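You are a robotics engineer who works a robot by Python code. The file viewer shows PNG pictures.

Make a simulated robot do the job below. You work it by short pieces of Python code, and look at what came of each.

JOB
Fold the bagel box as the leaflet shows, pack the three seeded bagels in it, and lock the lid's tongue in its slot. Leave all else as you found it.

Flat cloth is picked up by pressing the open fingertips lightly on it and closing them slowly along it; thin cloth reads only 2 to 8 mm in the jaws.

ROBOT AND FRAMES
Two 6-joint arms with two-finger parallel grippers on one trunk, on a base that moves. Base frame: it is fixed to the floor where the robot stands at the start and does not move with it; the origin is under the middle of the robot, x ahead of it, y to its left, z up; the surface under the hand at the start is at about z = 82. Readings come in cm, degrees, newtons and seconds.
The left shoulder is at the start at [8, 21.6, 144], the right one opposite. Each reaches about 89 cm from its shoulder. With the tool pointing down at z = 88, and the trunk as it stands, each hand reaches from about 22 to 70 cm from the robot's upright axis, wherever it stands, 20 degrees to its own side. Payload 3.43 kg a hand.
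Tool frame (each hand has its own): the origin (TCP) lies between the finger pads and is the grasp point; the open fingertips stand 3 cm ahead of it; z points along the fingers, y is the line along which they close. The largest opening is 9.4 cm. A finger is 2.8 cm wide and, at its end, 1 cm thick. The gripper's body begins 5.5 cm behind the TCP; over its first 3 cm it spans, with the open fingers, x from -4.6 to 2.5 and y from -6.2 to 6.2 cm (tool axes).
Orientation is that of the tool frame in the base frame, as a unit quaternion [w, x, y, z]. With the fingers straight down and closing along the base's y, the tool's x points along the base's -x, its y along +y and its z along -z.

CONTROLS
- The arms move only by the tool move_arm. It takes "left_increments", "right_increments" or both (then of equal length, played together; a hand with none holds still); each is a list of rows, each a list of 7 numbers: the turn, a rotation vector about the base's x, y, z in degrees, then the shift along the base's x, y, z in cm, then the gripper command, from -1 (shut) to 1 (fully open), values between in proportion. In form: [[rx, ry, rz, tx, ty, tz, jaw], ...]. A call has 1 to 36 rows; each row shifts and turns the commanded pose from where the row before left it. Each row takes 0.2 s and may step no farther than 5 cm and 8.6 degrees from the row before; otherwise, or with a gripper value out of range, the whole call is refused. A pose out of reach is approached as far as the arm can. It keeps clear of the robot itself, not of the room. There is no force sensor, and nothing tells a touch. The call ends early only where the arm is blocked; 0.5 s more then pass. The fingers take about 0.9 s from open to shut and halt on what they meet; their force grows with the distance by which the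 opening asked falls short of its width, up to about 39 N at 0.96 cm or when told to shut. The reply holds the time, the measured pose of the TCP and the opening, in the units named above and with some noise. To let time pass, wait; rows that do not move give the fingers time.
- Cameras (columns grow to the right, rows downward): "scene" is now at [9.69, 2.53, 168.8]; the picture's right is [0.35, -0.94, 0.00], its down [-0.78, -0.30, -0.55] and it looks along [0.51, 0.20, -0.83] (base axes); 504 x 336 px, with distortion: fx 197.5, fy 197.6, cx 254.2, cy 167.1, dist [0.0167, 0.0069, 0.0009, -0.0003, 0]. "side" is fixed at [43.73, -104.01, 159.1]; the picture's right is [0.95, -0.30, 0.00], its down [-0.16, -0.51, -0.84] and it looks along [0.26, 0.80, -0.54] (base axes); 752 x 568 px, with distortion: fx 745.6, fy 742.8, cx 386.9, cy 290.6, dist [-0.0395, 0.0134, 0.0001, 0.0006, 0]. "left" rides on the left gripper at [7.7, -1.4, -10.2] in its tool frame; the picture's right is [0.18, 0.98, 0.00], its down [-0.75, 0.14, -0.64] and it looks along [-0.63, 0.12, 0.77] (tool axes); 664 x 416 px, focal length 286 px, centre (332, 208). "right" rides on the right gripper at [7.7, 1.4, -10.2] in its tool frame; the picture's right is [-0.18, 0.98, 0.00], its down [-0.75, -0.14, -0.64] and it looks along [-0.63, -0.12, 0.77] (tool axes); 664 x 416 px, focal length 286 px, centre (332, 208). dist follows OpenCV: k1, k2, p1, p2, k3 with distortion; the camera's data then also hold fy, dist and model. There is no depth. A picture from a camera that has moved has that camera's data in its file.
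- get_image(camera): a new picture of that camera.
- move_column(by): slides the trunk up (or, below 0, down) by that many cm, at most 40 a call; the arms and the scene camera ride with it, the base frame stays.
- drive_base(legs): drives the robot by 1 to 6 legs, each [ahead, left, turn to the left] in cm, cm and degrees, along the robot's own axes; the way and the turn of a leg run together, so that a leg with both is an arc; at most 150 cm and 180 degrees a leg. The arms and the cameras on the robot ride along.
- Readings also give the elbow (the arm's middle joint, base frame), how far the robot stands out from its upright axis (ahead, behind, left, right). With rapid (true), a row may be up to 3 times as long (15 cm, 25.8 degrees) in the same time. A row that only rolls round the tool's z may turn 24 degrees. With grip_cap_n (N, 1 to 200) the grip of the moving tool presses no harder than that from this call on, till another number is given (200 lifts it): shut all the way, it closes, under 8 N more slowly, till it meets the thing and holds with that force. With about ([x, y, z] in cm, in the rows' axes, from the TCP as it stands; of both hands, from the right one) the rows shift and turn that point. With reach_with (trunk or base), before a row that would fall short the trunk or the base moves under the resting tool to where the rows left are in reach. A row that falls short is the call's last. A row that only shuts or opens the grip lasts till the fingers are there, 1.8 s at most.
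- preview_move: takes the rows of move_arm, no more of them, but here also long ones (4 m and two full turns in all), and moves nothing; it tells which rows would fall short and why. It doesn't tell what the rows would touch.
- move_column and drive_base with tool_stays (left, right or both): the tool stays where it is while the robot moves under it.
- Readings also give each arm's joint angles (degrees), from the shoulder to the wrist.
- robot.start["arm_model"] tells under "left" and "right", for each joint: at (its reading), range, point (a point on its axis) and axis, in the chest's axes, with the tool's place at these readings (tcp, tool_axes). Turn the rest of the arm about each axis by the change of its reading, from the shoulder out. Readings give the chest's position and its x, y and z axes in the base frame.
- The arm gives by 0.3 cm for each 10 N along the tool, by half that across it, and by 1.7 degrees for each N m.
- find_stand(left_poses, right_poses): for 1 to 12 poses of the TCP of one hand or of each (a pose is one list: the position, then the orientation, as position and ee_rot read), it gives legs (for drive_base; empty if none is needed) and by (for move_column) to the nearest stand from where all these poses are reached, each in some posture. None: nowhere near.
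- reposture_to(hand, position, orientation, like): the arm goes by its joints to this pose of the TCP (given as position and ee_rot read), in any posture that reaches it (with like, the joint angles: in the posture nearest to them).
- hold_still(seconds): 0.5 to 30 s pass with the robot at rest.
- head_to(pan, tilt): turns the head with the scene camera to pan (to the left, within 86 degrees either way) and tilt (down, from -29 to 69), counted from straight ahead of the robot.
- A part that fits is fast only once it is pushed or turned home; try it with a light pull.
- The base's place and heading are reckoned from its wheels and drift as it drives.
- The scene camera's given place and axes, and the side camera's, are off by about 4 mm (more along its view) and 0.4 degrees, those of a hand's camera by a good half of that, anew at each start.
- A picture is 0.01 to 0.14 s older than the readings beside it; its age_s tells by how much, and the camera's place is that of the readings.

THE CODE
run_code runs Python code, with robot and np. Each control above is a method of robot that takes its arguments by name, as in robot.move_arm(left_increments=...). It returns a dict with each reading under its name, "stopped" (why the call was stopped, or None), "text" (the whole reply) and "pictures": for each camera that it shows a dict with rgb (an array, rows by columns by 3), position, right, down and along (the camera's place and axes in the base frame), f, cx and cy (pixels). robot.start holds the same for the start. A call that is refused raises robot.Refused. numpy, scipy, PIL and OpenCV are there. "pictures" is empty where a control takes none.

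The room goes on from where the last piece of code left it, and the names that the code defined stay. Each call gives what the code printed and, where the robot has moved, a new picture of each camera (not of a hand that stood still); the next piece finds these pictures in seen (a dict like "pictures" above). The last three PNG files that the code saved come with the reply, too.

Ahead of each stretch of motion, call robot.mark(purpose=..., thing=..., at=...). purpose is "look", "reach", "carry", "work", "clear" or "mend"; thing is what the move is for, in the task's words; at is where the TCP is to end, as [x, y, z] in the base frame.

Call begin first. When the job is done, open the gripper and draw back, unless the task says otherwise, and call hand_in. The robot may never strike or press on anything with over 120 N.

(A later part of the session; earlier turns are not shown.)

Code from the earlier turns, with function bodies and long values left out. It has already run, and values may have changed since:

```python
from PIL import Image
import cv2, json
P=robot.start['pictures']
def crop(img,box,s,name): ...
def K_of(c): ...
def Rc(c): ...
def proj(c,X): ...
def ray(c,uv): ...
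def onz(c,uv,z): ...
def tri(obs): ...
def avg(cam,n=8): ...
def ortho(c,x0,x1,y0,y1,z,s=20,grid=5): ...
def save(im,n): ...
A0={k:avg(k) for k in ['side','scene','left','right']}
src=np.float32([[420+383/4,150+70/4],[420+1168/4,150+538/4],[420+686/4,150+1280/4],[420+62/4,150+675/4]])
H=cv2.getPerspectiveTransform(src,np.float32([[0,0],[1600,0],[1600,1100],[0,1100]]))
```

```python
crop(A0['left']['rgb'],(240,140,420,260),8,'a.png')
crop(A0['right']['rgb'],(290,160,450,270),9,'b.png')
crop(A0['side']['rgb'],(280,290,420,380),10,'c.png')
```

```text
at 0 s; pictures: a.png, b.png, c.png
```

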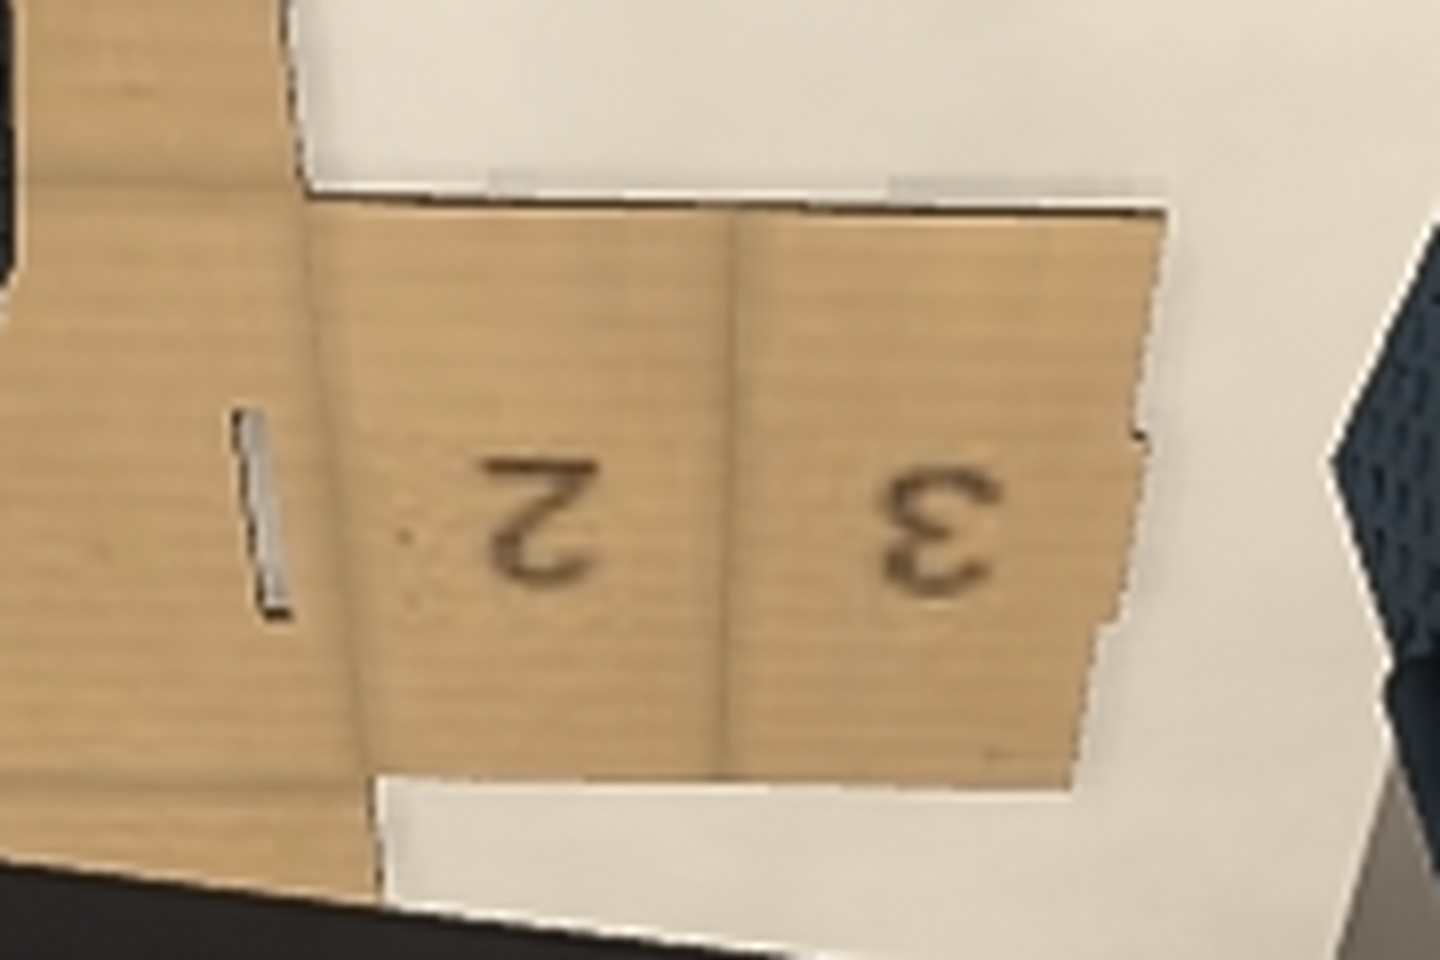

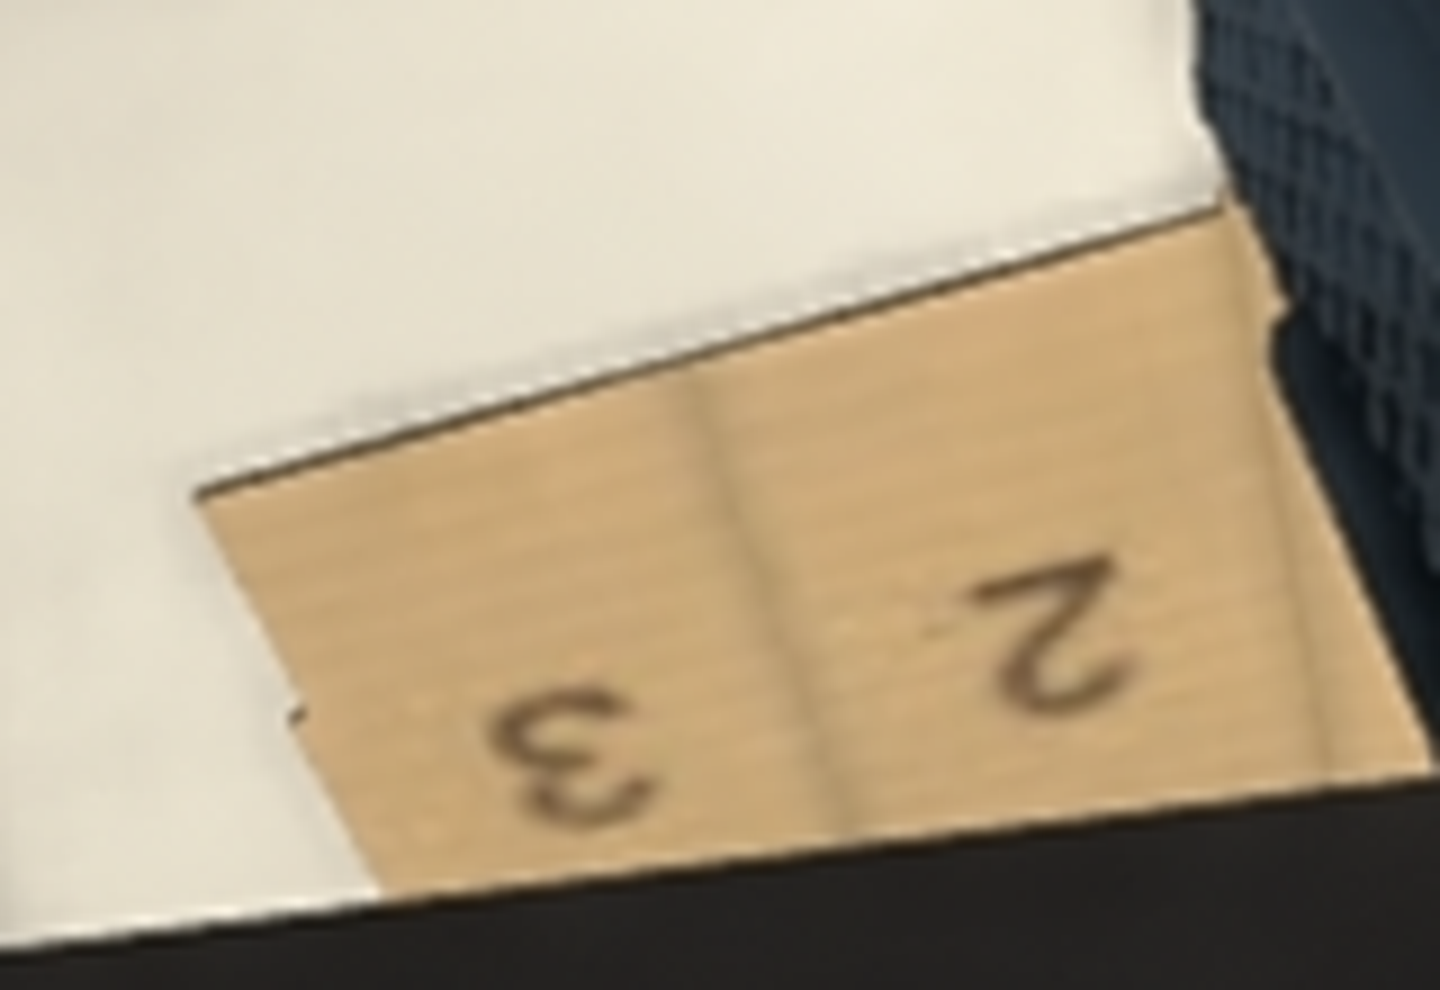

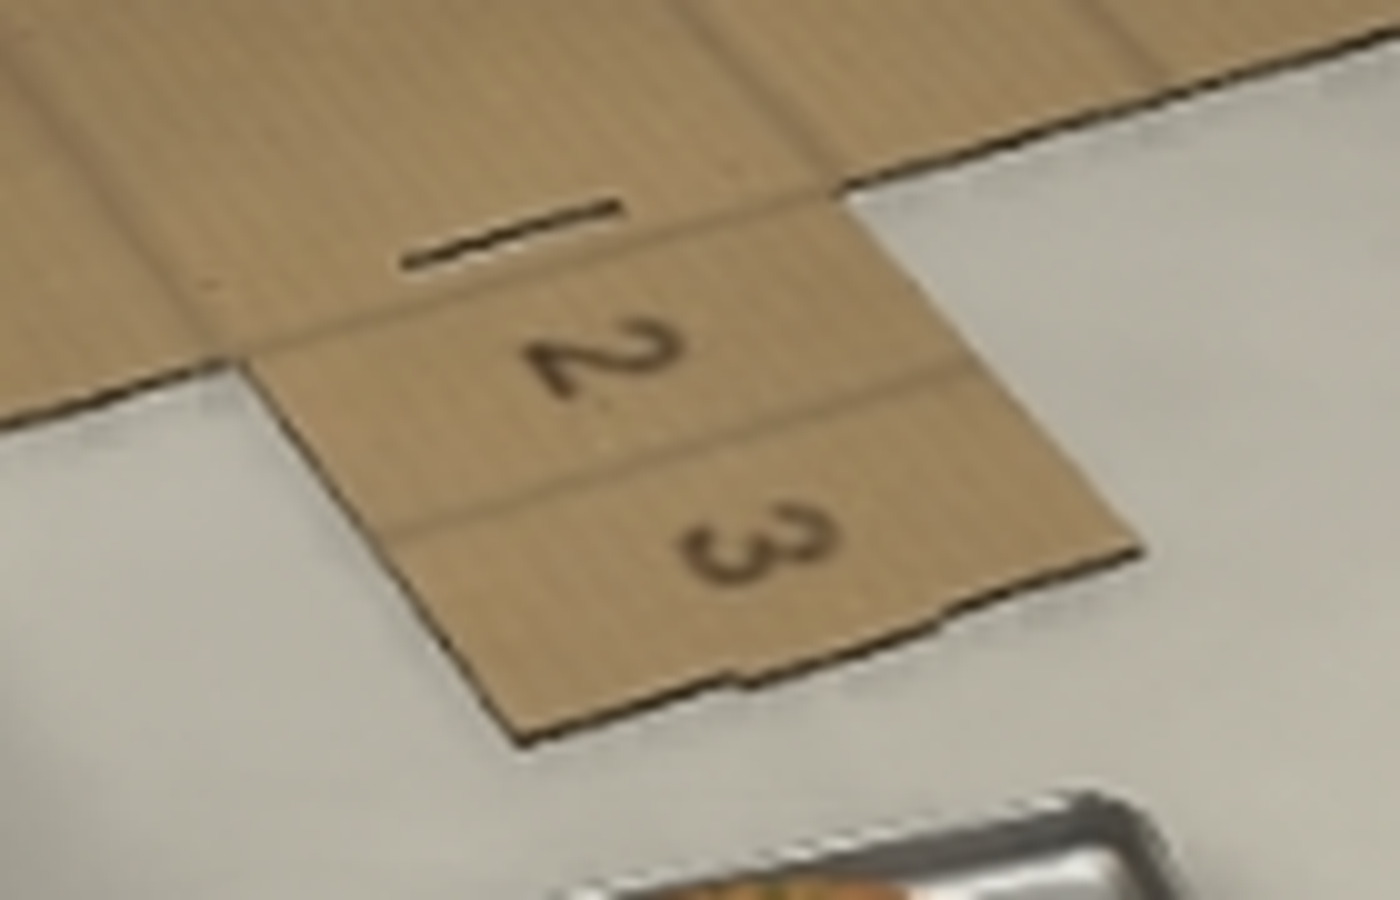

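```python
from scipy.optimize import least_squares
from scipy.spatial.transform import Rotation as Rot
def o2p(cam,x1,y1,pt,z=82.2,s=20): return proj(A0[cam],[x1-pt[1]/s,y1-pt[0]/s,z])[0]
obs={'left':(60,dict(FL=(466,970),LOF=(189,789),LOB=(152,559),LIF=(429,752),LIB=(389,522),RIB=(1088,405),SL=(694,882),SR=(917,845),ls1=(428,588),ls0=(441,672),CR=(1063,264),EL=(452,881),LMB=(275,541),LMF=(309,771))),
'right':(35,dict(FR=(672,863),ROF=(880,597),RIF=(637,637),SR=(423,852),TL=(75,133),RMF=(758,617))),
'side':(55,dict(FL=(352,988),FR=(1057,871),RIF=(1020,650),ROF=(1263,607),ROB=(1224,377),RIB=(981,415),BR=(921,74),BL=(213,189),LIB=(270,535),LOB=(24,575),TL=(460,150),TR=(680,112),TTL=(468,100),TTR=(652,69),CR=(953,275),RMF=(1140,627))),
'scene':(55,dict(FL=(375,995),FR=(1069,880),BL=(250,205),BR=(943,90),LOB=(67,582),LOF=(101,812),RIF=(1037,662),RIB=(1000,433),LIB=(303,545),LIF=(342,775)))}
names='L W h2 h3 h4 led h5 lid tw tt tl sw sv ss su'.split()
d0=np.array([17.8,5.85,6.1,6.1,6.5,4.5,6.8,10.2,5.6,4.7,2.6,5.6,2.2,2.1,1.1])
def pts(d):
    L,W,h2,h3,h4,led,h5,lid,tw,tt,tl,sw,sv,ss,su=d
    f=-W-h4-led; b=W+h5+lid
    return dict(FL=(f,L),FR=(f,-L),LOF=(-W,L+h2+h3),LOB=(W,L+h2+h3),ROF=(-W,-L-h2-h3),ROB=(W,-L-h2-h3),LIF=(-W,L),LIB=(W,L),RIF=(-W,-L),RIB=(W,-L),
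      SL=(-W-h4-sv,sw),SR=(-W-h4-sv,-sw),ls1=(ss,L-su),ls0=(-ss,L-su),CR=(W+h5,-L),EL=(-W-h4,L),LMB=(W,L+h2),LMF=(-W,L+h2),RMF=(-W,-L-h2),BR=(b,-L),BL=(b,L),TL=(b,tw),TR=(b,-tw),TTL=(b+tl,tt),TTR=(b+tl,-tt))
def adj(c,e):
    c=dict(c); R=Rot.from_rotvec(np.radians(e[3:])).as_matrix()
    c['position']=c['position']+e[:3]
    for k in ['right','down','along']: c[k]=R@c[k]
    return c
cams=['left','right','side','scene']
def res(p):
    x,y,z,th=p[:4]; d=p[4:19]; Q=pts(d); r=[]
    c,s=np.cos(np.radians(th)),np.sin(np.radians(th))
    for i,k in enumerate(cams):
        e=p[19+6*i:25+6*i]; C=adj(A0[k],e); y1,o=obs[k]
        for n,pt in o.items():
            a,b=Q[n]; r+=list((proj(C,[x+c*a-s*b,y+s*a+c*b,z])[0]-o2p(k,95,y1,pt))/0.4)
        sg=(0.13,0.14) if i<2 else (0.25,0.25)
        r+=list(e[:3]/sg[0])+list(e[3:]/sg[1])
    return np.array(r)
s=least_squares(res,np.r_[66,22,82.2,9.5,d0,np.zeros(24)])
p=s.x; print(p[:4].round(2),dict(zip(names,p[4:19].round(2)))); print(p[19:].reshape(4,6).round(2)); print(np.sqrt(np.mean(s.fun**2)))
print(np.sqrt(np.diag(np.linalg.inv(s.jac.T@s.jac)))[:4])
E={k:p[19+6*i:25+6*i] for i,k in enumerate(cams)}
B0=p[:4].copy(); D=dict(zip(names,p[4:19]))
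```

```text
[65.98 21.74 82.22  9.25] {'L': np.float64(17.75), 'W': np.float64(5.85), 'h2': np.float64(6.08), 'h3': np.float64(6.14), 'h4': np.float64(6.7), 'led': np.float64(4.55), 'h5': np.float64(7.19), 'lid': np.float64(10.17), 'tw': np.float64(5.58), 'tt': np.float64(4.63), 'tl': np.float64(2.35), 'sw': np.float64(5.68), 'sv': np.float64(2.04), 'ss': np.float64(2.12), 'su': np.float64(1.24)}
[[-0.24 -0.12  0.2  -0.04  0.03 -0.17]
 [ 0.19  0.12 -0.28  0.06  0.03  0.02]
 [ 0.02  0.02  0.11 -0.2   0.02 -0.3 ]
 [ 0.17 -0.02  0.2   0.07 -0.37  0.03]]
0.7714011259677821
[0.11373169 0.10115969 0.11653802 0.08422945]
at 0 s; pictures: none, as the robot has not moved
```

```python
def qR(q): return Rot.from_quat([q[1],q[2],q[3],q[0]]).as_matrix()
def Rq(R):
    q=Rot.from_matrix(R).as_quat(); return [q[3],q[0],q[1],q[2]]
def planeview(c,O,ex,ey,w,h,s):
    a,b=np.meshgrid(np.arange(int(w*s))/s,np.arange(int(h*s))/s)
    X=np.array(O)+a[...,None]*np.array(ex)+b[...,None]*np.array(ey)
    uv=proj(c,X.reshape(-1,3)).reshape(*a.shape,2).astype(np.float32)
    return cv2.remap(c['rgb'],uv[...,0],uv[...,1],cv2.INTER_CUBIC)
for h,n in (('left','a.png'),('right','b.png')):
    T=np.array(robot.start[h+'_position']); R=qR(robot.start[h+'_ee_rot'])
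    im=planeview(A0[h],T+R@np.array([1.4,-9,-8]),R[:,1],R[:,2],18,13,70)
    im=np.clip(255*(im/255.)**0.55,0,255).astype(np.uint8)
    for y in range(-8,9): cv2.line(im,((y+9)*70,0),((y+9)*70,910),(255,0,0) if y==0 else (90,200,90),1); cv2.putText(im,str(y),((y+9)*70+2,900),0,.5,(255,0,0),1)
    for z in range(-7,5): cv2.line(im,(0,(z+8)*70),(1260,(z+8)*70),(255,0,0) if z==0 else (90,200,90),1); cv2.putText(im,str(z),(2,(z+8)*70-2),0,.5,(255,0,0),1)
    save(im,n)
crop(A0['side']['rgb'],(170,130,310,350),5,'c.png')
```

```text
at 0 s; pictures: a.png, b.png, c.png
```

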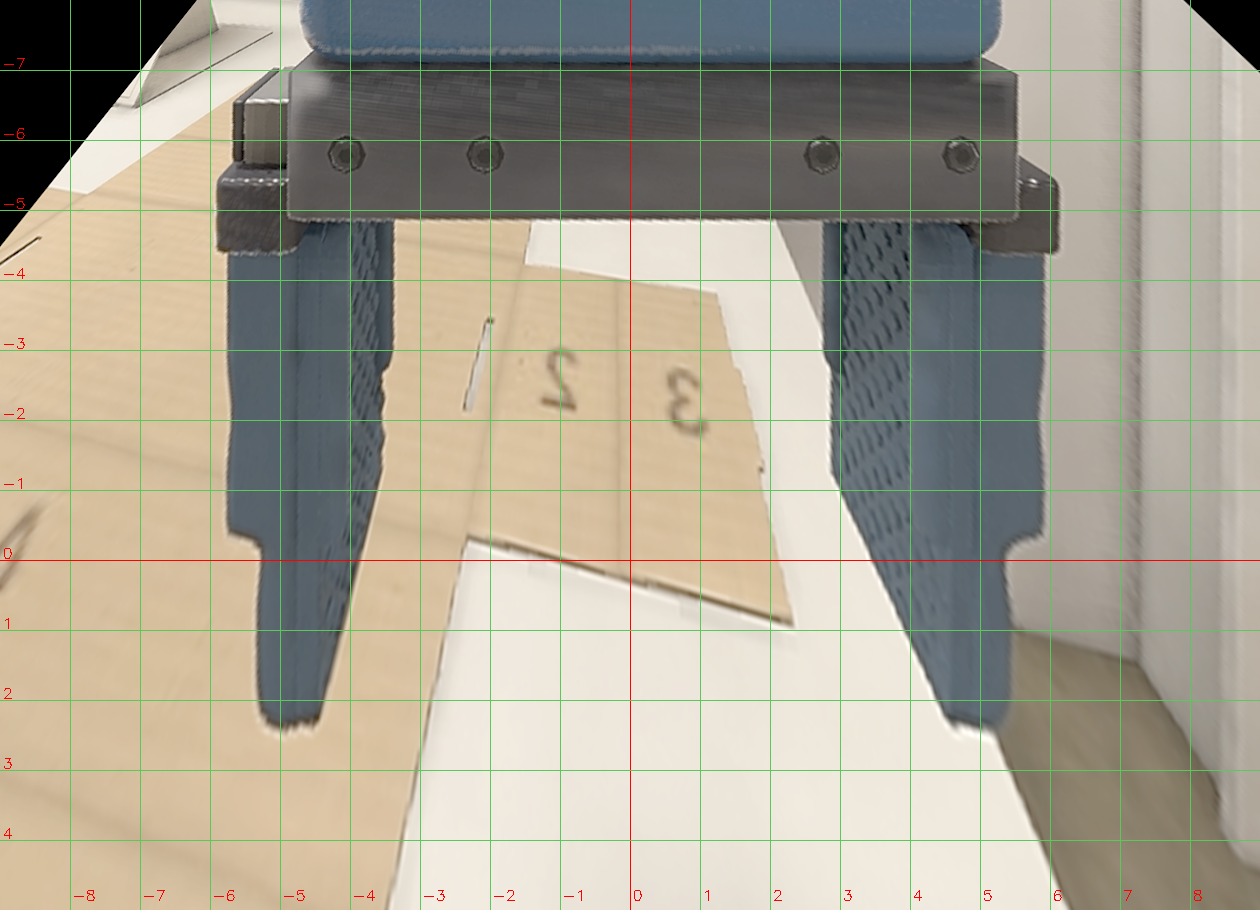

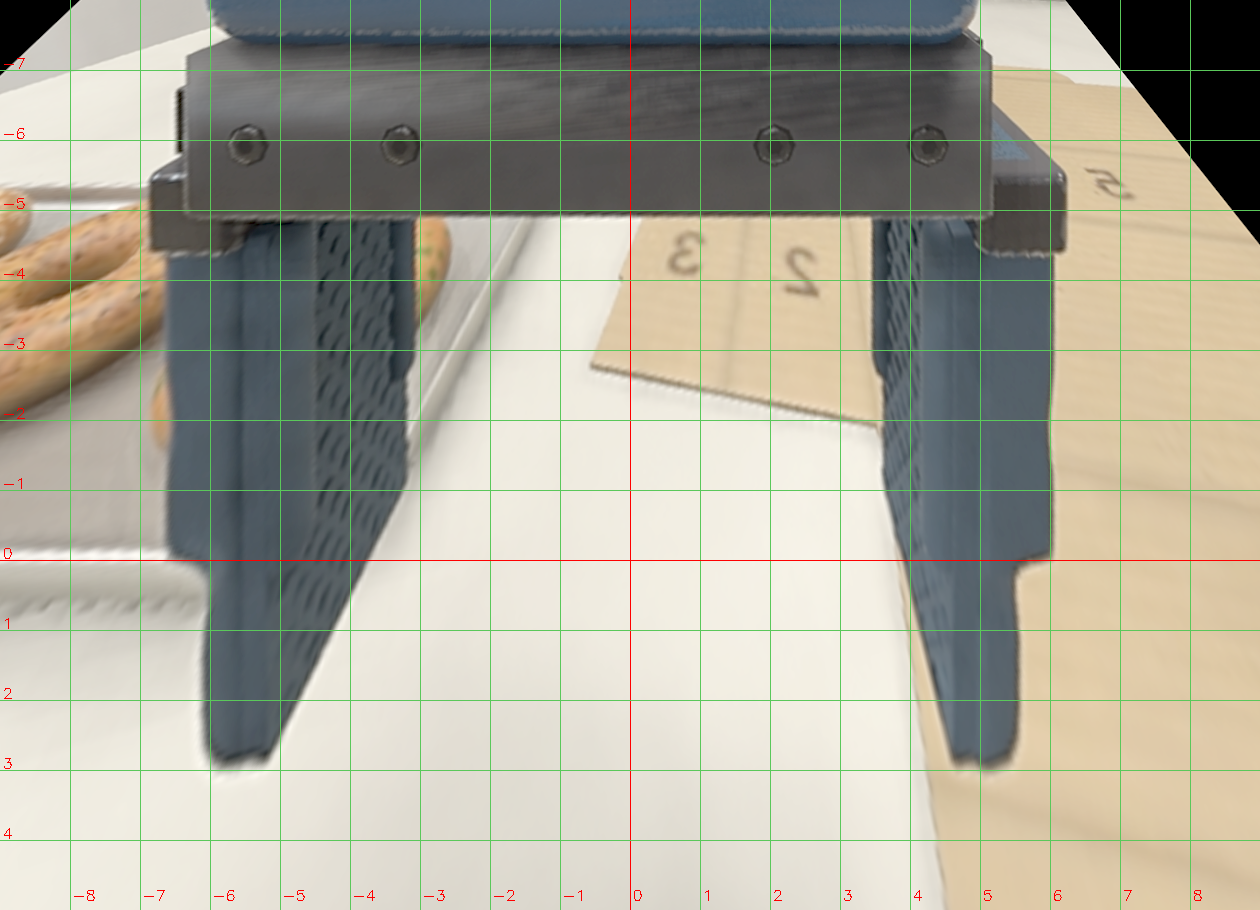

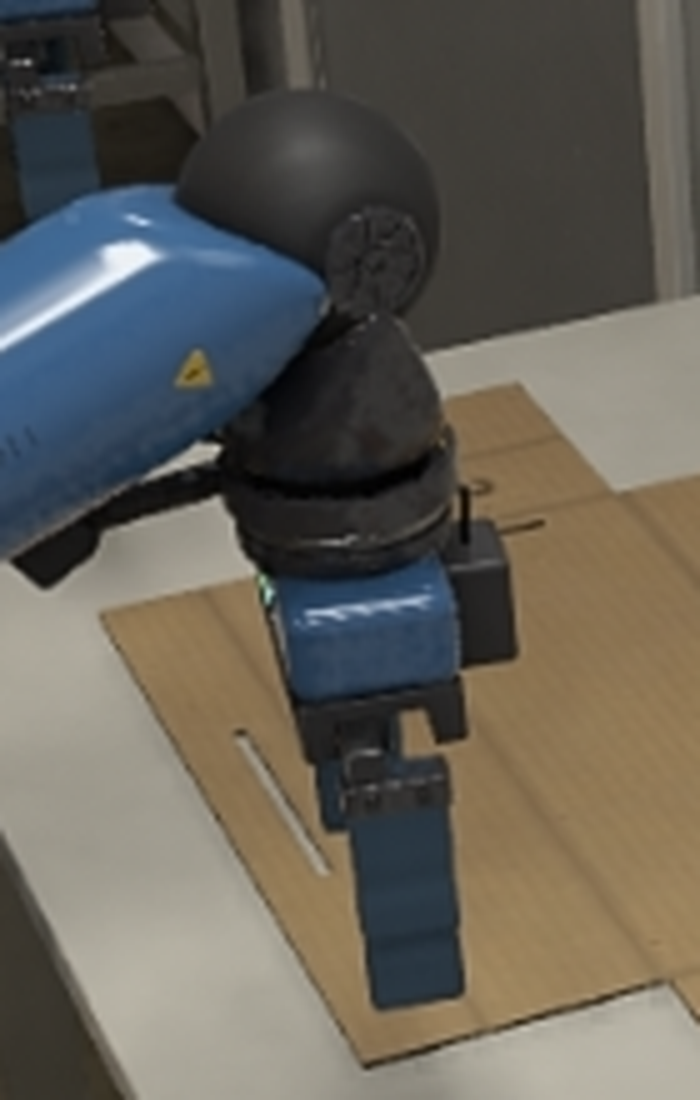

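```python
G={'left':dict(s1=(346,155),s2=(485,155),s3=(822,155),s4=(961,155),p1=(289,218),p2=(1017,218),f1=(320,720),f2=(947,722),b1=(383,470),b2=(832,475),c1=(218,252),c2=(1058,253)),
'right':dict(s1=(247,145),s2=(401,145),s3=(774,145),s4=(927,145),p1=(187,216),p2=(992,216),f1=(270,757),f2=(953,760),b1=(406,482),b2=(883,482),c1=(150,250),c2=(1066,252))}
TP={h:(np.array(robot.start[h+'_position']),qR(robot.start[h+'_ee_rot'])) for h in G}
def gp(g):
    xs,a,b,zs,yp,zp,xf,zf,xc,yc,zc=g
    return dict(s1=(xs,-a,zs),s2=(xs,-b,zs),s3=(xs,b,zs),s4=(xs,a,zs),p1=(xs,-yp,zp),p2=(xs,yp,zp),f1=(xf,-4.7,zf),f2=(xf,4.7,zf),b1=(-xf,-4.7,zf),b2=(-xf,4.7,zf),c1=(xc,-yc,zc),c2=(xc,yc,zc))
def res2(p):
    r=list(res(p[:43])); Q=gp(p[43:])
    for i,h in enumerate(['left','right']):
        C=adj(A0[h],p[19+6*i:25+6*i]); T,R=TP[h]
        for n,pt in G[h].items():
            r+=list((proj(C,T+R@np.array(Q[n]))[0]-proj(A0[h],T+R@np.array([1.4,pt[0]/70-9,pt[1]/70-8]))[0])/(1.0 if n[0] in 'fb' else 0.6))
    r+=[(p[43+7]-2.95)/0.1,(p[43+6]-1.3)/0.15]
    return np.array(r)
s=least_squares(res2,np.r_[p[:43],2,4,2.3,-6.3,5,-5.5,1.3,2.9,1.4,6.2,-4.4]); p2=s.x
print(p2[:4].round(2),p2[4:19].round(2)); print(p2[19:43].reshape(4,6).round(2)); print(p2[43:].round(2)); print(np.sqrt(np.mean(s.fun**2)), s.fun[-50:].round(1))
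print(np.sqrt(np.diag(np.linalg.inv(s.jac.T@s.jac)))[[0,1,2,3,19,20,21,22,23,24]])
r=robot.get_image(camera='left'); print(r.keys()); print(r['text'])
```

```text
[66.05 21.82 82.13  9.32] [17.75  5.86  6.09  6.14  6.7   4.54  7.2  10.18  5.56  4.63  2.36  5.68
  2.03  2.13  1.24]
[[-0.24 -0.12  0.1   0.01 -0.04 -0.06]
 [ 0.29  0.18 -0.38  0.07  0.05  0.04]
 [ 0.09  0.03  0.12 -0.23 -0.02 -0.27]
 [ 0.19 -0.    0.17  0.06 -0.38  0.08]]
[ 2.44  3.83  2.1  -6.46  4.54 -5.66  1.31  2.83  1.58  6.06 -4.45]
0.7201703527449286 [ 0.   0.3 -0.3  0.2 -0.2 -0.1 -0.3 -0.2  0.3 -0.4  0.2 -0.8  0.3  0.
  0.2  0.1  0.  -0.2  0.1  0.7 -0.3  0.3  0.6  0.4  0.7  0.2  0.5  0.1
  0.4 -0.1  0.7 -0.2 -1.7  0.5 -1.1  0.2  0.9 -0.4 -0.3  0.2  0.9 -0.3
 -0.  -0.2  0.3 -0.8 -0.4  0.1 -1.2  0.1]
[0.0600793  0.02483313 0.08569204 0.05081433 0.03438868 0.02598279
 0.07000325 0.06301879 0.07198722 0.05936118]
dict_keys(['stopped', 'text', 'taken', 'pictures'])
taken
at 0 s; pictures: none, as the robot has not moved
```

```python
p=p2[:43]; E={k:p[19+6*i:25+6*i] for i,k in enumerate(cams)}; B0=p[:4].copy(); D=dict(zip(names,p[4:19]))
ET={h:(TP[h][1].T@E[h][:3],TP[h][1].T@E[h][3:]) for h in TP}   # hand camera corrections in tool axes
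AM=robot.start['arm_model']; JI=[0,1,3,4,5,6]
def fk(h,q,full=False):
    m=AM[h]; R=np.eye(3); t=np.zeros(3); P=[]
    for j,a in zip(JI,q):
        ax=np.array(m['axis'][j]); pt=np.array(m['point'][j]); P.append(R@pt+t)
        r=Rot.from_rotvec(ax/np.linalg.norm(ax)*np.radians(a-m['at'][j])).as_matrix()
        t=t+R@(pt-r@pt); R=R@r
    o=(R@np.array(m['tcp'])+t, R@np.array(m['tool_axes']).T)
    return o+(P,) if full else o
def ik(h,T,R,q0=None):
    m=AM[h]; lo=np.array([m['range'][j][0] for j in JI]); hi=np.array([m['range'][j][1] for j in JI])
    if q0 is None: q0=np.array([m['at'][j] for j in JI])
    def f(q):
        a,b=fk(h,q); return np.r_[a-T,20*Rot.from_matrix(b@R.T).as_rotvec()]
    s=least_squares(f,np.clip(q0,lo+.01,hi-.01),bounds=(lo,hi)); return s.x,np.linalg.norm(s.fun)
DOWN=np.diag([-1.,1,-1])
def Rx(a): return Rot.from_euler('x',a,degrees=True).as_matrix()
def Ry(a): return Rot.from_euler('y',a,degrees=True).as_matrix()
def Rz(a): return Rot.from_euler('z',a,degrees=True).as_matrix()
# box frame: v ahead, u left, z above table
for dist,ch in ((57,144),(57,136),(57,130),(54,138)):
    print('dist',dist,'chest',ch)
    for nm,h,X,R in [('tip','left',(-3.9,25.5,3),Rx(-3)@DOWN),('tip45','left',(-3.9,27,9),Rx(-45)@DOWN),('up','left',(-3.9,17,13),DOWN),('up45','left',(-3.9,13,12),Rx(-45)@DOWN),('bag3','right',(-9.8,-65.6,4),DOWN),('bagL','right',(0,11,4),DOWN),('bagLhi','right',(0,11,14),DOWN),('front','left',(-15,13,3),DOWN),('back','left',(12,13,3),DOWN)]:
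        q,e=ik(h,np.array(X)+[dist,0,82-ch],R); print('  ',nm,q.round(),round(e,2))
for z in (20,30): print(onz(A0['side'],[(138,545),(122,548),(57,552)],z).round(1))
print(onz(adj(A0['side'],E['side']),[(358,399),(384,454),(417,518)],85.0).round(1))
```

```text
dist 57 chest 144
   tip [  6.  16.  71.   3. -88.  -6.] 0.0
   tip45 [  24.   24.   60.   41. -102.  -21.] 0.0
   up [  -6.   16.   90.    0. -106.    6.] 0.0
   up45 [  8.  16.  77.  45. -98.  -3.] 0.0
   bag3 [ 48.  51.  12.  -0. -62. -48.] 1.13
   bagL [-34.  51.  12.   0. -62.  34.] 1.07
   bagLhi [-34.  42.  49.   0. -91.  34.] 0.0
   front [-14.  -1.  93.   0. -93.  14.] 0.0
   back [ -8.  51.  12.   0. -58.   8.] 3.28
dist 57 chest 136
   tip [   6.   16.   86.    3. -103.   -6.] 0.0
   tip45 [  24.   23.   77.   45. -113.  -11.] 0.0
   up [  -6.   18.  100.    0. -115.    6.] 1.52
   up45 [   8.   17.   91.   47. -108.    8.] 0.0
   bag3 [ 48.  43.  43.  -0. -87. -48.] 0.0
   bagL [-34.  43.  44.   0. -87.  34.] 0.0
   bagLhi [ -34.   43.   62.    0. -105.   34.] 0.0
   front [ -14.   -0.  107.    0. -107.   14.] 0.0
   back [ -8.  58.  12.   0. -70.   8.] 0.27
dist 57 chest 130
   tip [   6.   18.   95.    3. -113.   -5.] 0.0
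   tip45 [  24.   22.   87.   49. -115.   -3.] 2.11
   up [  -6.   18.  108.    0. -115.    6.] 4.86
   up45 [   8.   20.   98.   50. -114.   16.] 0.0
   bag3 [ 48.  42.  56.  -0. -98. -48.] 0.0
   bagL [-34.  42.  57.   0. -98.  34.] 0.0
   bagLhi [ -34.   45.   69.    0. -114.   34.] 0.0
   front [ -14.    1.  116.    0. -115.   14.] 0.86
   back [ -8.  49.  41.   0. -90.   8.] 0.0
dist 54 chest 138
   tip [   7.   11.   90.    3. -101.   -6.] 0.0
   tip45 [  25.   18.   80.   44. -114.  -13.] 0.0
   up [  -6.   13.  104.    0. -115.    6.] 1.05
   up45 [   8.   12.   94.   47. -107.    6.] 0.0
   bag3 [ 51.  39.  48.  -0. -87. -51.] 0.0
   bagL [-35.  37.  51.   0. -88.  35.] 0.0
   bagLhi [ -35.   37.   69.    0. -106.   35.] 0.0
   front [ -15.   -5.  109.    0. -104.   15.] 0.0
   back [ -8.  45.  35.   0. -80.   8.] 0.0
[[23.4 18.  20. ]
 [19.9 18.2 20. ]
 [ 5.8 21.4 20. ]]
[[24.9  9.2 30. ]
 [21.6  9.4 30. ]
 [ 8.5 12.4 30. ]]
[[ 66.1 -21.8  85. ]
 [ 66.3 -33.9  85. ]
 [ 66.8 -45.7  85. ]]
at 0 s; pictures: none, as the robot has not moved
```

```python
robot.mark(purpose='reach',thing='bagel box blank',at=[66,21.8,95])
r=robot.drive_base(legs=[[11.56,11.76,9.32]]); print(r['text'])
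```

```text
time: 2.3
left_position: [50.89, 62.36, 99.86]
left_ee_rot: [-0.001, -0.078, 0.997, -0.001]
left_finger_gap: 9.4
left_joint angles: [28.2, 17.3, 0.0, 97.3, 0.0, -114.7, -28.2]
left_elbow: [26.63, 44.06, 110.49]
right_position: [63.77, 16.53, 95.42]
right_ee_rot: [-0.001, -0.079, 0.997, -0.001]
right_finger_gap: 9.39
right_joint angles: [-21.0, 21.1, 0.0, 83.8, 0.0, -104.9, 21.0]
right_elbow: [36.44, 0.76, 111.55]
trunk travel left (down, up): [-77.1, 6.9]
robot x, y, heading: [10.47, 12.76, 8.9]
stands out: [57.9, 39.3, 49.0, 37.9]
chest position: [10.74, 12.78, 143.92]
chest axes: [[0.9877, 0.1564, -0.0008], [-0.1564, 0.9877, -0.0007], [0.0007, 0.0009, 1.0]]
head pan, tilt: [20.8, 56.6]
at 2 s; pictures: scene, right, left, side
```

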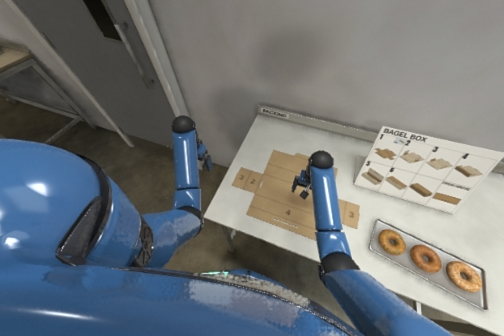

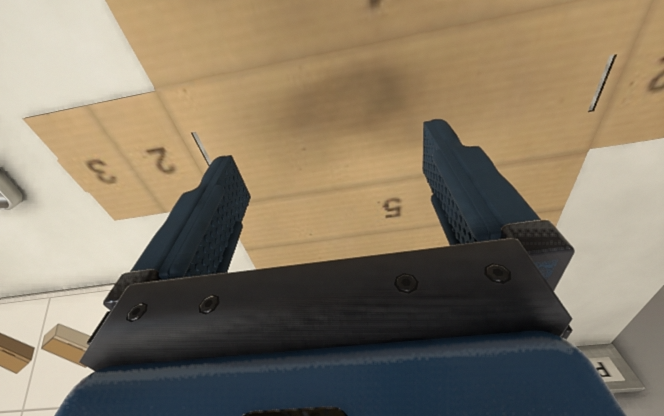

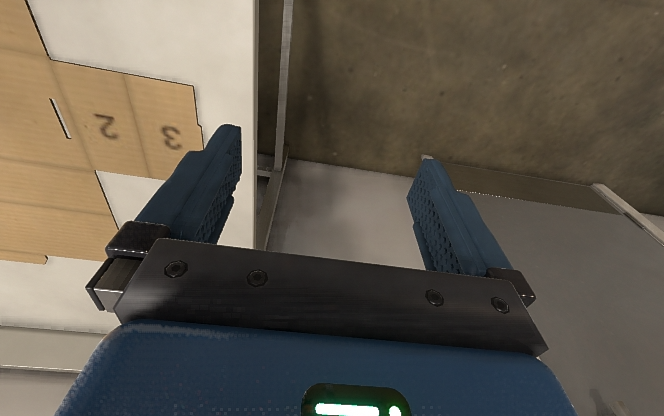

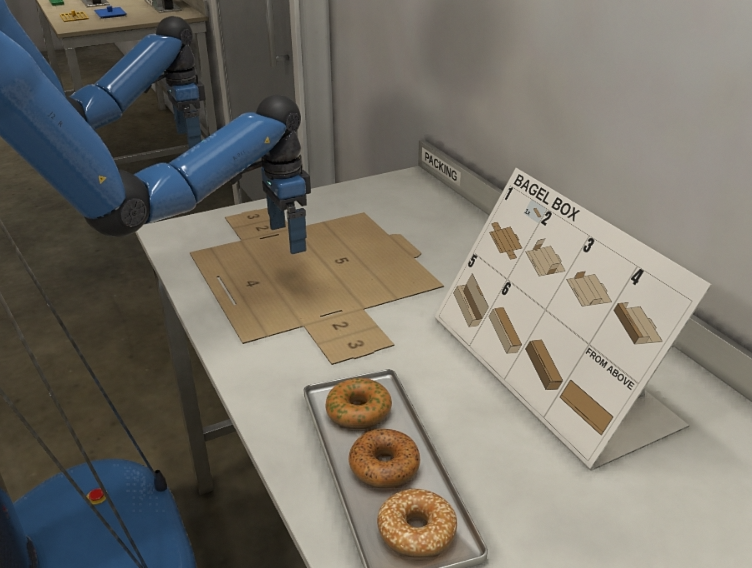

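```python
from scipy.spatial.transform import Slerp
WO=np.array([B0[0],B0[1],81.95]); WR=Rz(B0[3])     # work frame: x=v ahead, y=u left, z above table
def w2b(X): return np.array(X,float)@WR.T+WO
def b2w(X): return (np.array(X,float)-WO)@WR
ST=r
def pose(h,s=None):
    s=s or ST; return b2w(s[h+'_position']),WR.T@qR(s[h+'_ee_rot'])
def camW(k,c):
    c=dict(c)
    if k in ET:
        # tool rotation from the camera's nominal mount
        Rt=Rc(c).T@(Rc(A0[k])@TP[k][1]); c=adj(c,np.r_[Rt@ET[k][0],Rt@ET[k][1]])
    elif k=='side': c=adj(c,E[k])
    else:
        Rt=Rc(c).T@Rc(A0[k]); c=adj(c,np.r_[Rt@E[k][:3],Rt@E[k][3:]])
    c['position']=b2w(c['position'])
    for a in ['right','down','along']: c[a]=WR.T@c[a]
    return c
C={}
def look(ks=('left','right','side','scene'),n=5):
    for k in ks: C[k]=camW(k,avg(k,n))
look()
def flatov(k,x0,x1,y0,y1,s=25):
    im=ortho(C[k],x0,x1,y0,y1,0.2,s=s,grid=2)
    for n,(a,b) in pts(p[4:19]).items(): cv2.circle(im,(int(round((y1-b)*s)),int(round((x1-a)*s))),3,(255,0,0),1)
    return im
save(flatov('left',-12,26,10,36,35),'a.png'); save(flatov('right',-14,14,-36,26,25),'b.png')
print(pose('left'),pose('right'))
```

```text
(array([-8.38676766, 42.46334471, 17.91      ]), array([[-0.99997592,  0.00659485, -0.00216187],
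       [ 0.00659879,  0.99997656, -0.0018236 ],
       [ 0.0021498 , -0.00183783, -0.999996  ]])) (array([-3.10283577, -4.84800027, 13.47      ]), array([[-0.99998708,  0.00460123, -0.00215988],
       [ 0.00460517,  0.99998773, -0.00182561],
       [ 0.00215146, -0.00183554, -0.999996  ]]))
at 2 s; pictures: a.png, b.png
```

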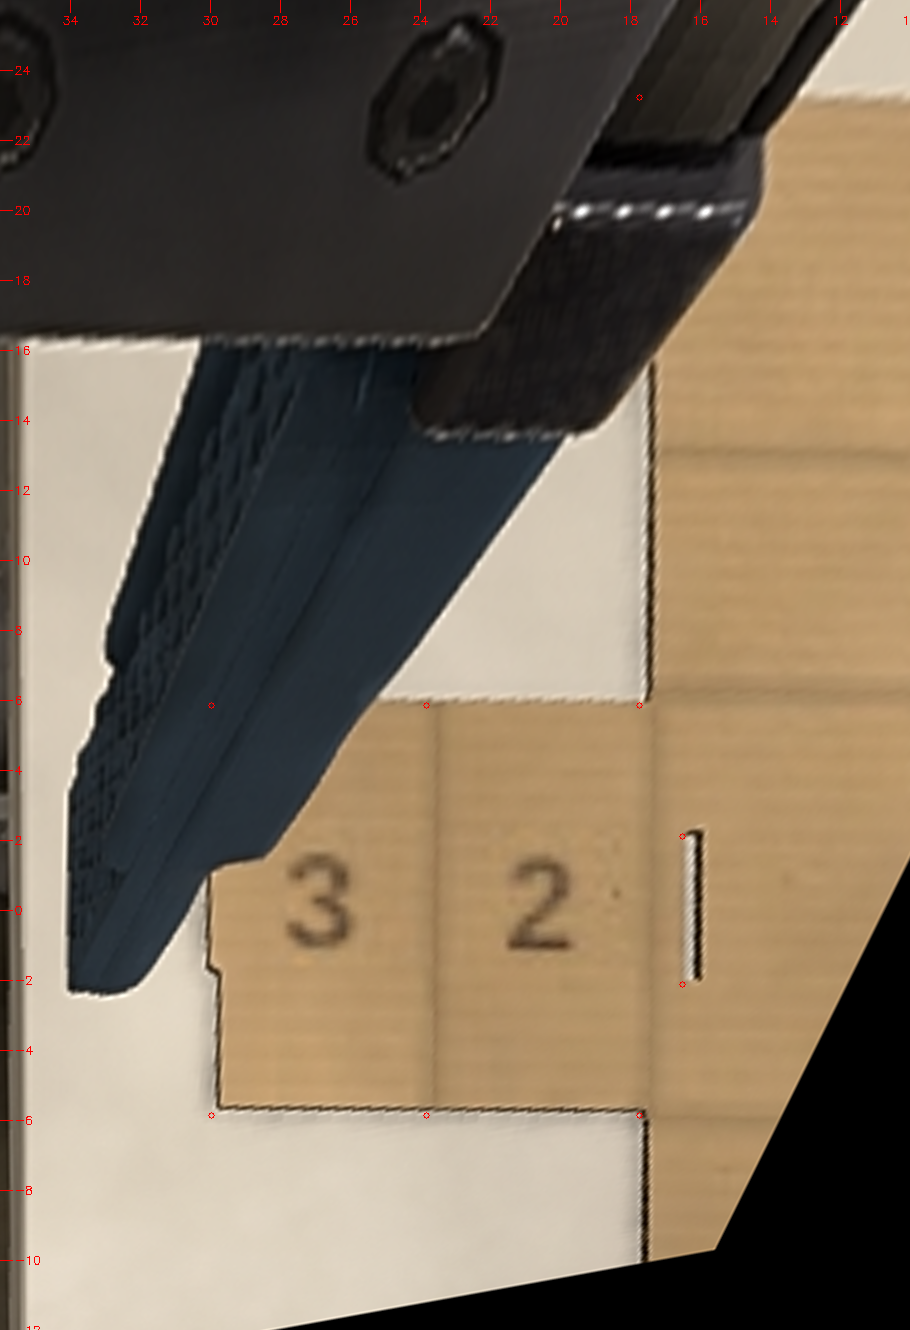

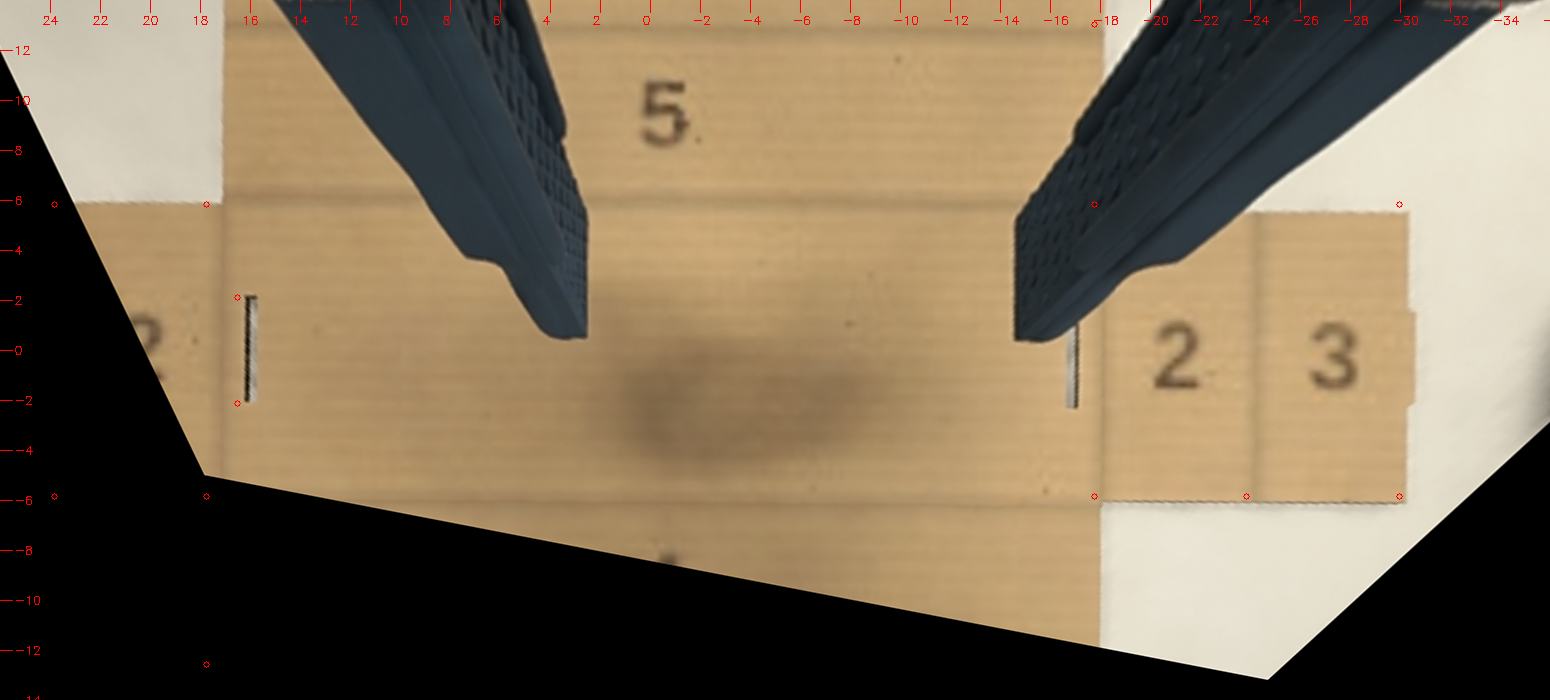

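```python
WO0,WR0=WO.copy(),WR.copy()
WO=w2b([-0.03,-0.45,0]); WR=WR@Rz(-0.48)
def camW(k,c):
    c=dict(c); O,R=WO,WR
    if k in ET:
        Rt=Rc(c).T@(Rc(A0[k])@TP[k][1]); c=adj(c,np.r_[Rt@ET[k][0],Rt@ET[k][1]])
    elif k=='side': c=adj(c,E[k]); O,R=WO0,WR0
    else:
        Rt=Rc(c).T@Rc(A0[k]); c=adj(c,np.r_[Rt@E[k][:3],Rt@E[k][3:]])
    c['position']=(c['position']-O)@R
    for a in ['right','down','along']: c[a]=R.T@c[a]
    return c
Cprev={k:camW(k,avg(k,5)) for k in ('left','right')}
CMD={h:[np.array(ST[h+'_position'],float),qR(ST[h+'_ee_rot']),9.4] for h in ('left','right')}  # base frame
def cur(h): return (b2w(CMD[h][0]),WR.T@CMD[h][1],CMD[h][2])
def seg(a,b,n):
    sl=Slerp([0,1],Rot.from_matrix([a[1],b[1]]))
    return [(np.array(a[0])+(np.array(b[0])-np.array(a[0]))*t,sl(t).as_matrix(),a[2]+(b[2]-a[2])*t) for t in np.arange(1,n+1)/n]
def need(a,b,v=3.5,w=7.5):
    return max(1,int(np.ceil(max(np.linalg.norm(np.array(a[0])-np.array(b[0]))/v,np.degrees(Rot.from_matrix(b[1]@a[1].T).magnitude())/w))))
def route(h,wps,v=3.5,w=7.5,start=None):
    a=start or cur(h); out=[]
    for b in wps:
        n=b[3] if len(b)>3 else need(a,b,v,w); out+=seg(a,b[:3],n); a=b[:3]
    return out
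def rows(h,path):
    X,R,g=CMD[h]; out=[]
    for (x,Rw,g) in path:
        xb=w2b(x); Rb=WR@Rw
        out.append([float(a) for a in np.r_[np.degrees(Rot.from_matrix(Rb@R.T).as_rotvec()),xb-X,np.clip(g/4.7-1,-1,1)]]); X,R=xb,Rb
    return out,[X,R,g]
def report():
    for h in ('left','right'):
        x,R=pose(h); c=cur(h)
        print(h,'at',x.round(2),'err',(x-c[0]).round(2),'rot err',np.degrees(Rot.from_matrix(R@c[1].T).as_rotvec()).round(1),'gap',ST[h+'_finger_gap'],'/',round(c[2],2),'q',ST[h+'_joint angles'])
def go(L=None,R=None,quiet=False,preview=False,**kw):
    global ST
    P={h:list(q) for h,q in (('left',L),('right',R)) if q}
    n=max(len(q) for q in P.values())
    for h in P: P[h]+=[P[h][-1]]*(n-len(P[h]))
    for i in range(0,n,36):
        a={h:rows(h,P[h][i:i+36]) for h in P}
        args={h+'_increments':a[h][0] for h in P}
        if preview: print(robot.preview_move(**args)['text']); return
        ST=robot.move_arm(**args,**kw)
        for h in P: CMD[h]=a[h][1]
        if ST['stopped']: print('STOPPED',ST['stopped']); print(ST['text']); break
    for k,c in ST['pictures'].items(): C[k]=camW(k,c)
    if not quiet: print('t',ST['time'],'chest',ST['chest position']); report()
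SG={'left':1,'right':-1}
def endpose(h,u,z,gam,gap=9.4,v=-3.9,depth=0):
    # outer finger's pad, 'depth' up from its tip, at |u|,z ; gam = outward lean of the wrist
    s=SG[h]; R=Rx(-s*gam)@DOWN
    return (np.array([v,s*u,z])-R@np.array([0,s*gap/2,3-depth]),R,gap)
print(endpose('left',31,2,3)[1][:,2])
PL=route('left',[endpose('left',31,1.8,3)+(8,)]); PR=route('right',[endpose('right',28,6,3)+(6,),endpose('right',31,1.8,3)+(2,)])
go(PL,PR,preview=True)
robot.mark(purpose='reach',thing='end flaps of the box',at=list(w2b(PL[-1][0])))
go(PL,PR)
```

```text
[ 0.         -0.05233596 -0.99862953]
every row is in reach
t 4.5 chest [10.73, 12.57, 143.85]
left at [-3.83 26.29  5.08] err [ 0.07 -0.17  0.04] rot err [ 0.1 -0.   0.2] gap 9.4 / 9.4 q [7.4, 14.8, 0.0, 77.6, 3.0, -92.8, -7.2]
right at [ -4.11 -26.58   5.32] err [-0.21 -0.12  0.28] rot err [-0.  -0.1 -0.2] gap 9.39 / 9.4 q [7.8, 14.1, 0.0, 78.8, 3.0, -93.2, -7.3]
at 5 s; pictures: scene, right, left, side
```

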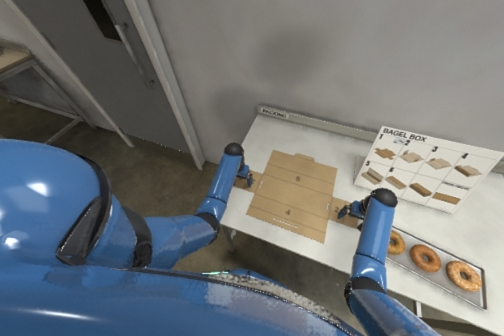

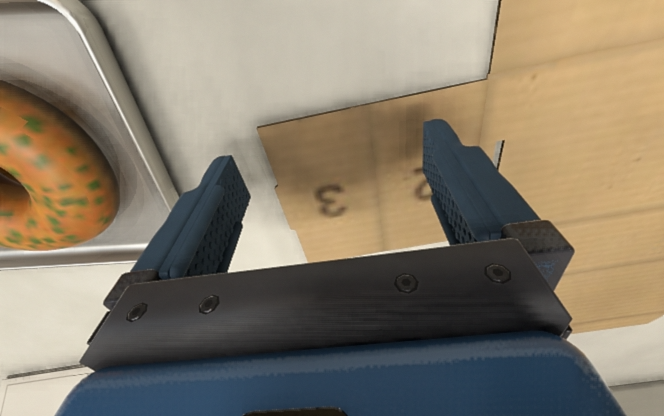

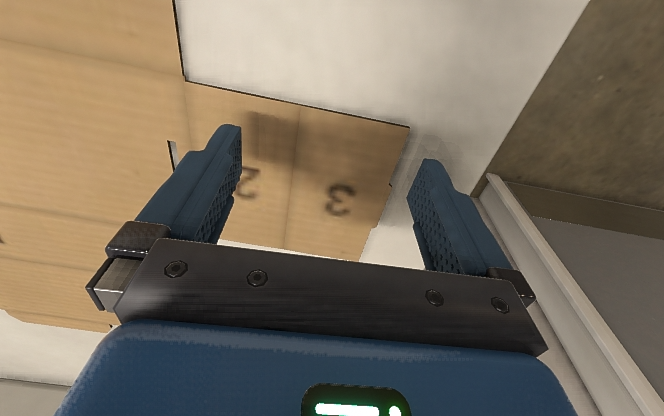

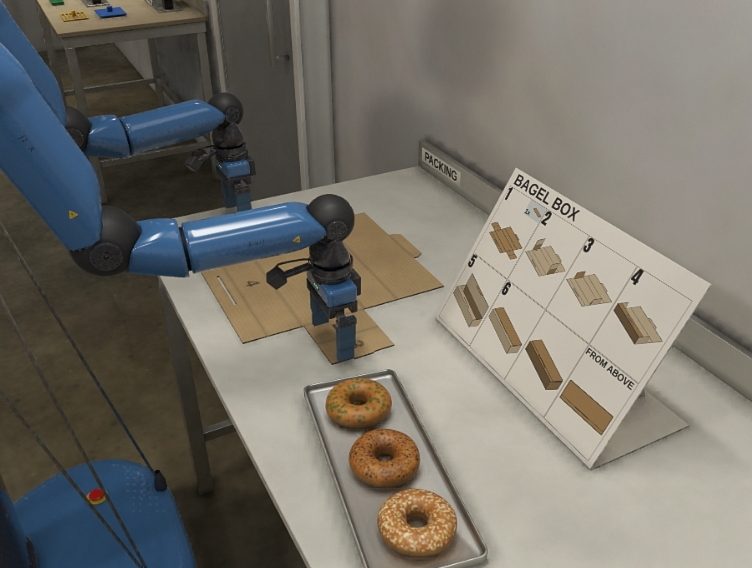

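```python
MOUNT={h:(TP[h][1].T@(A0[h]['position']-TP[h][0]),Rc(A0[h])@TP[h][1]) for h in TP}
def tcp_from(h,c):
    Rt=Rc(c).T@MOUNT[h][1]; return b2w(c['position']-Rt@MOUNT[h][0]),WR.T@Rt
NOW={}
def look(ks=('left','right','side','scene'),n=5):
    for k in ks:
        c=avg(k,n); C[k]=camW(k,c)
        if k in MOUNT: NOW[k]=tcp_from(k,c)
look()
for h in NOW: print(h,NOW[h][0].round(2),(NOW[h][0]-cur(h)[0]).round(2),np.degrees(Rot.from_matrix(NOW[h][1]@cur(h)[1].T).as_rotvec()).round(2))
save(flatov('left',-9,9,14,34,50),'a.png'); save(flatov('right',-9,9,-34,-14,50),'b.png')
```

```text
left [-3.76 26.49  5.02] [ 0.14  0.03 -0.03] [ 0.08 -0.07  0.31]
right [ -3.81 -26.59   5.12] [ 0.09 -0.13  0.07] [ 0.02 -0.28 -0.3 ]
at 5 s; pictures: a.png, b.png
```

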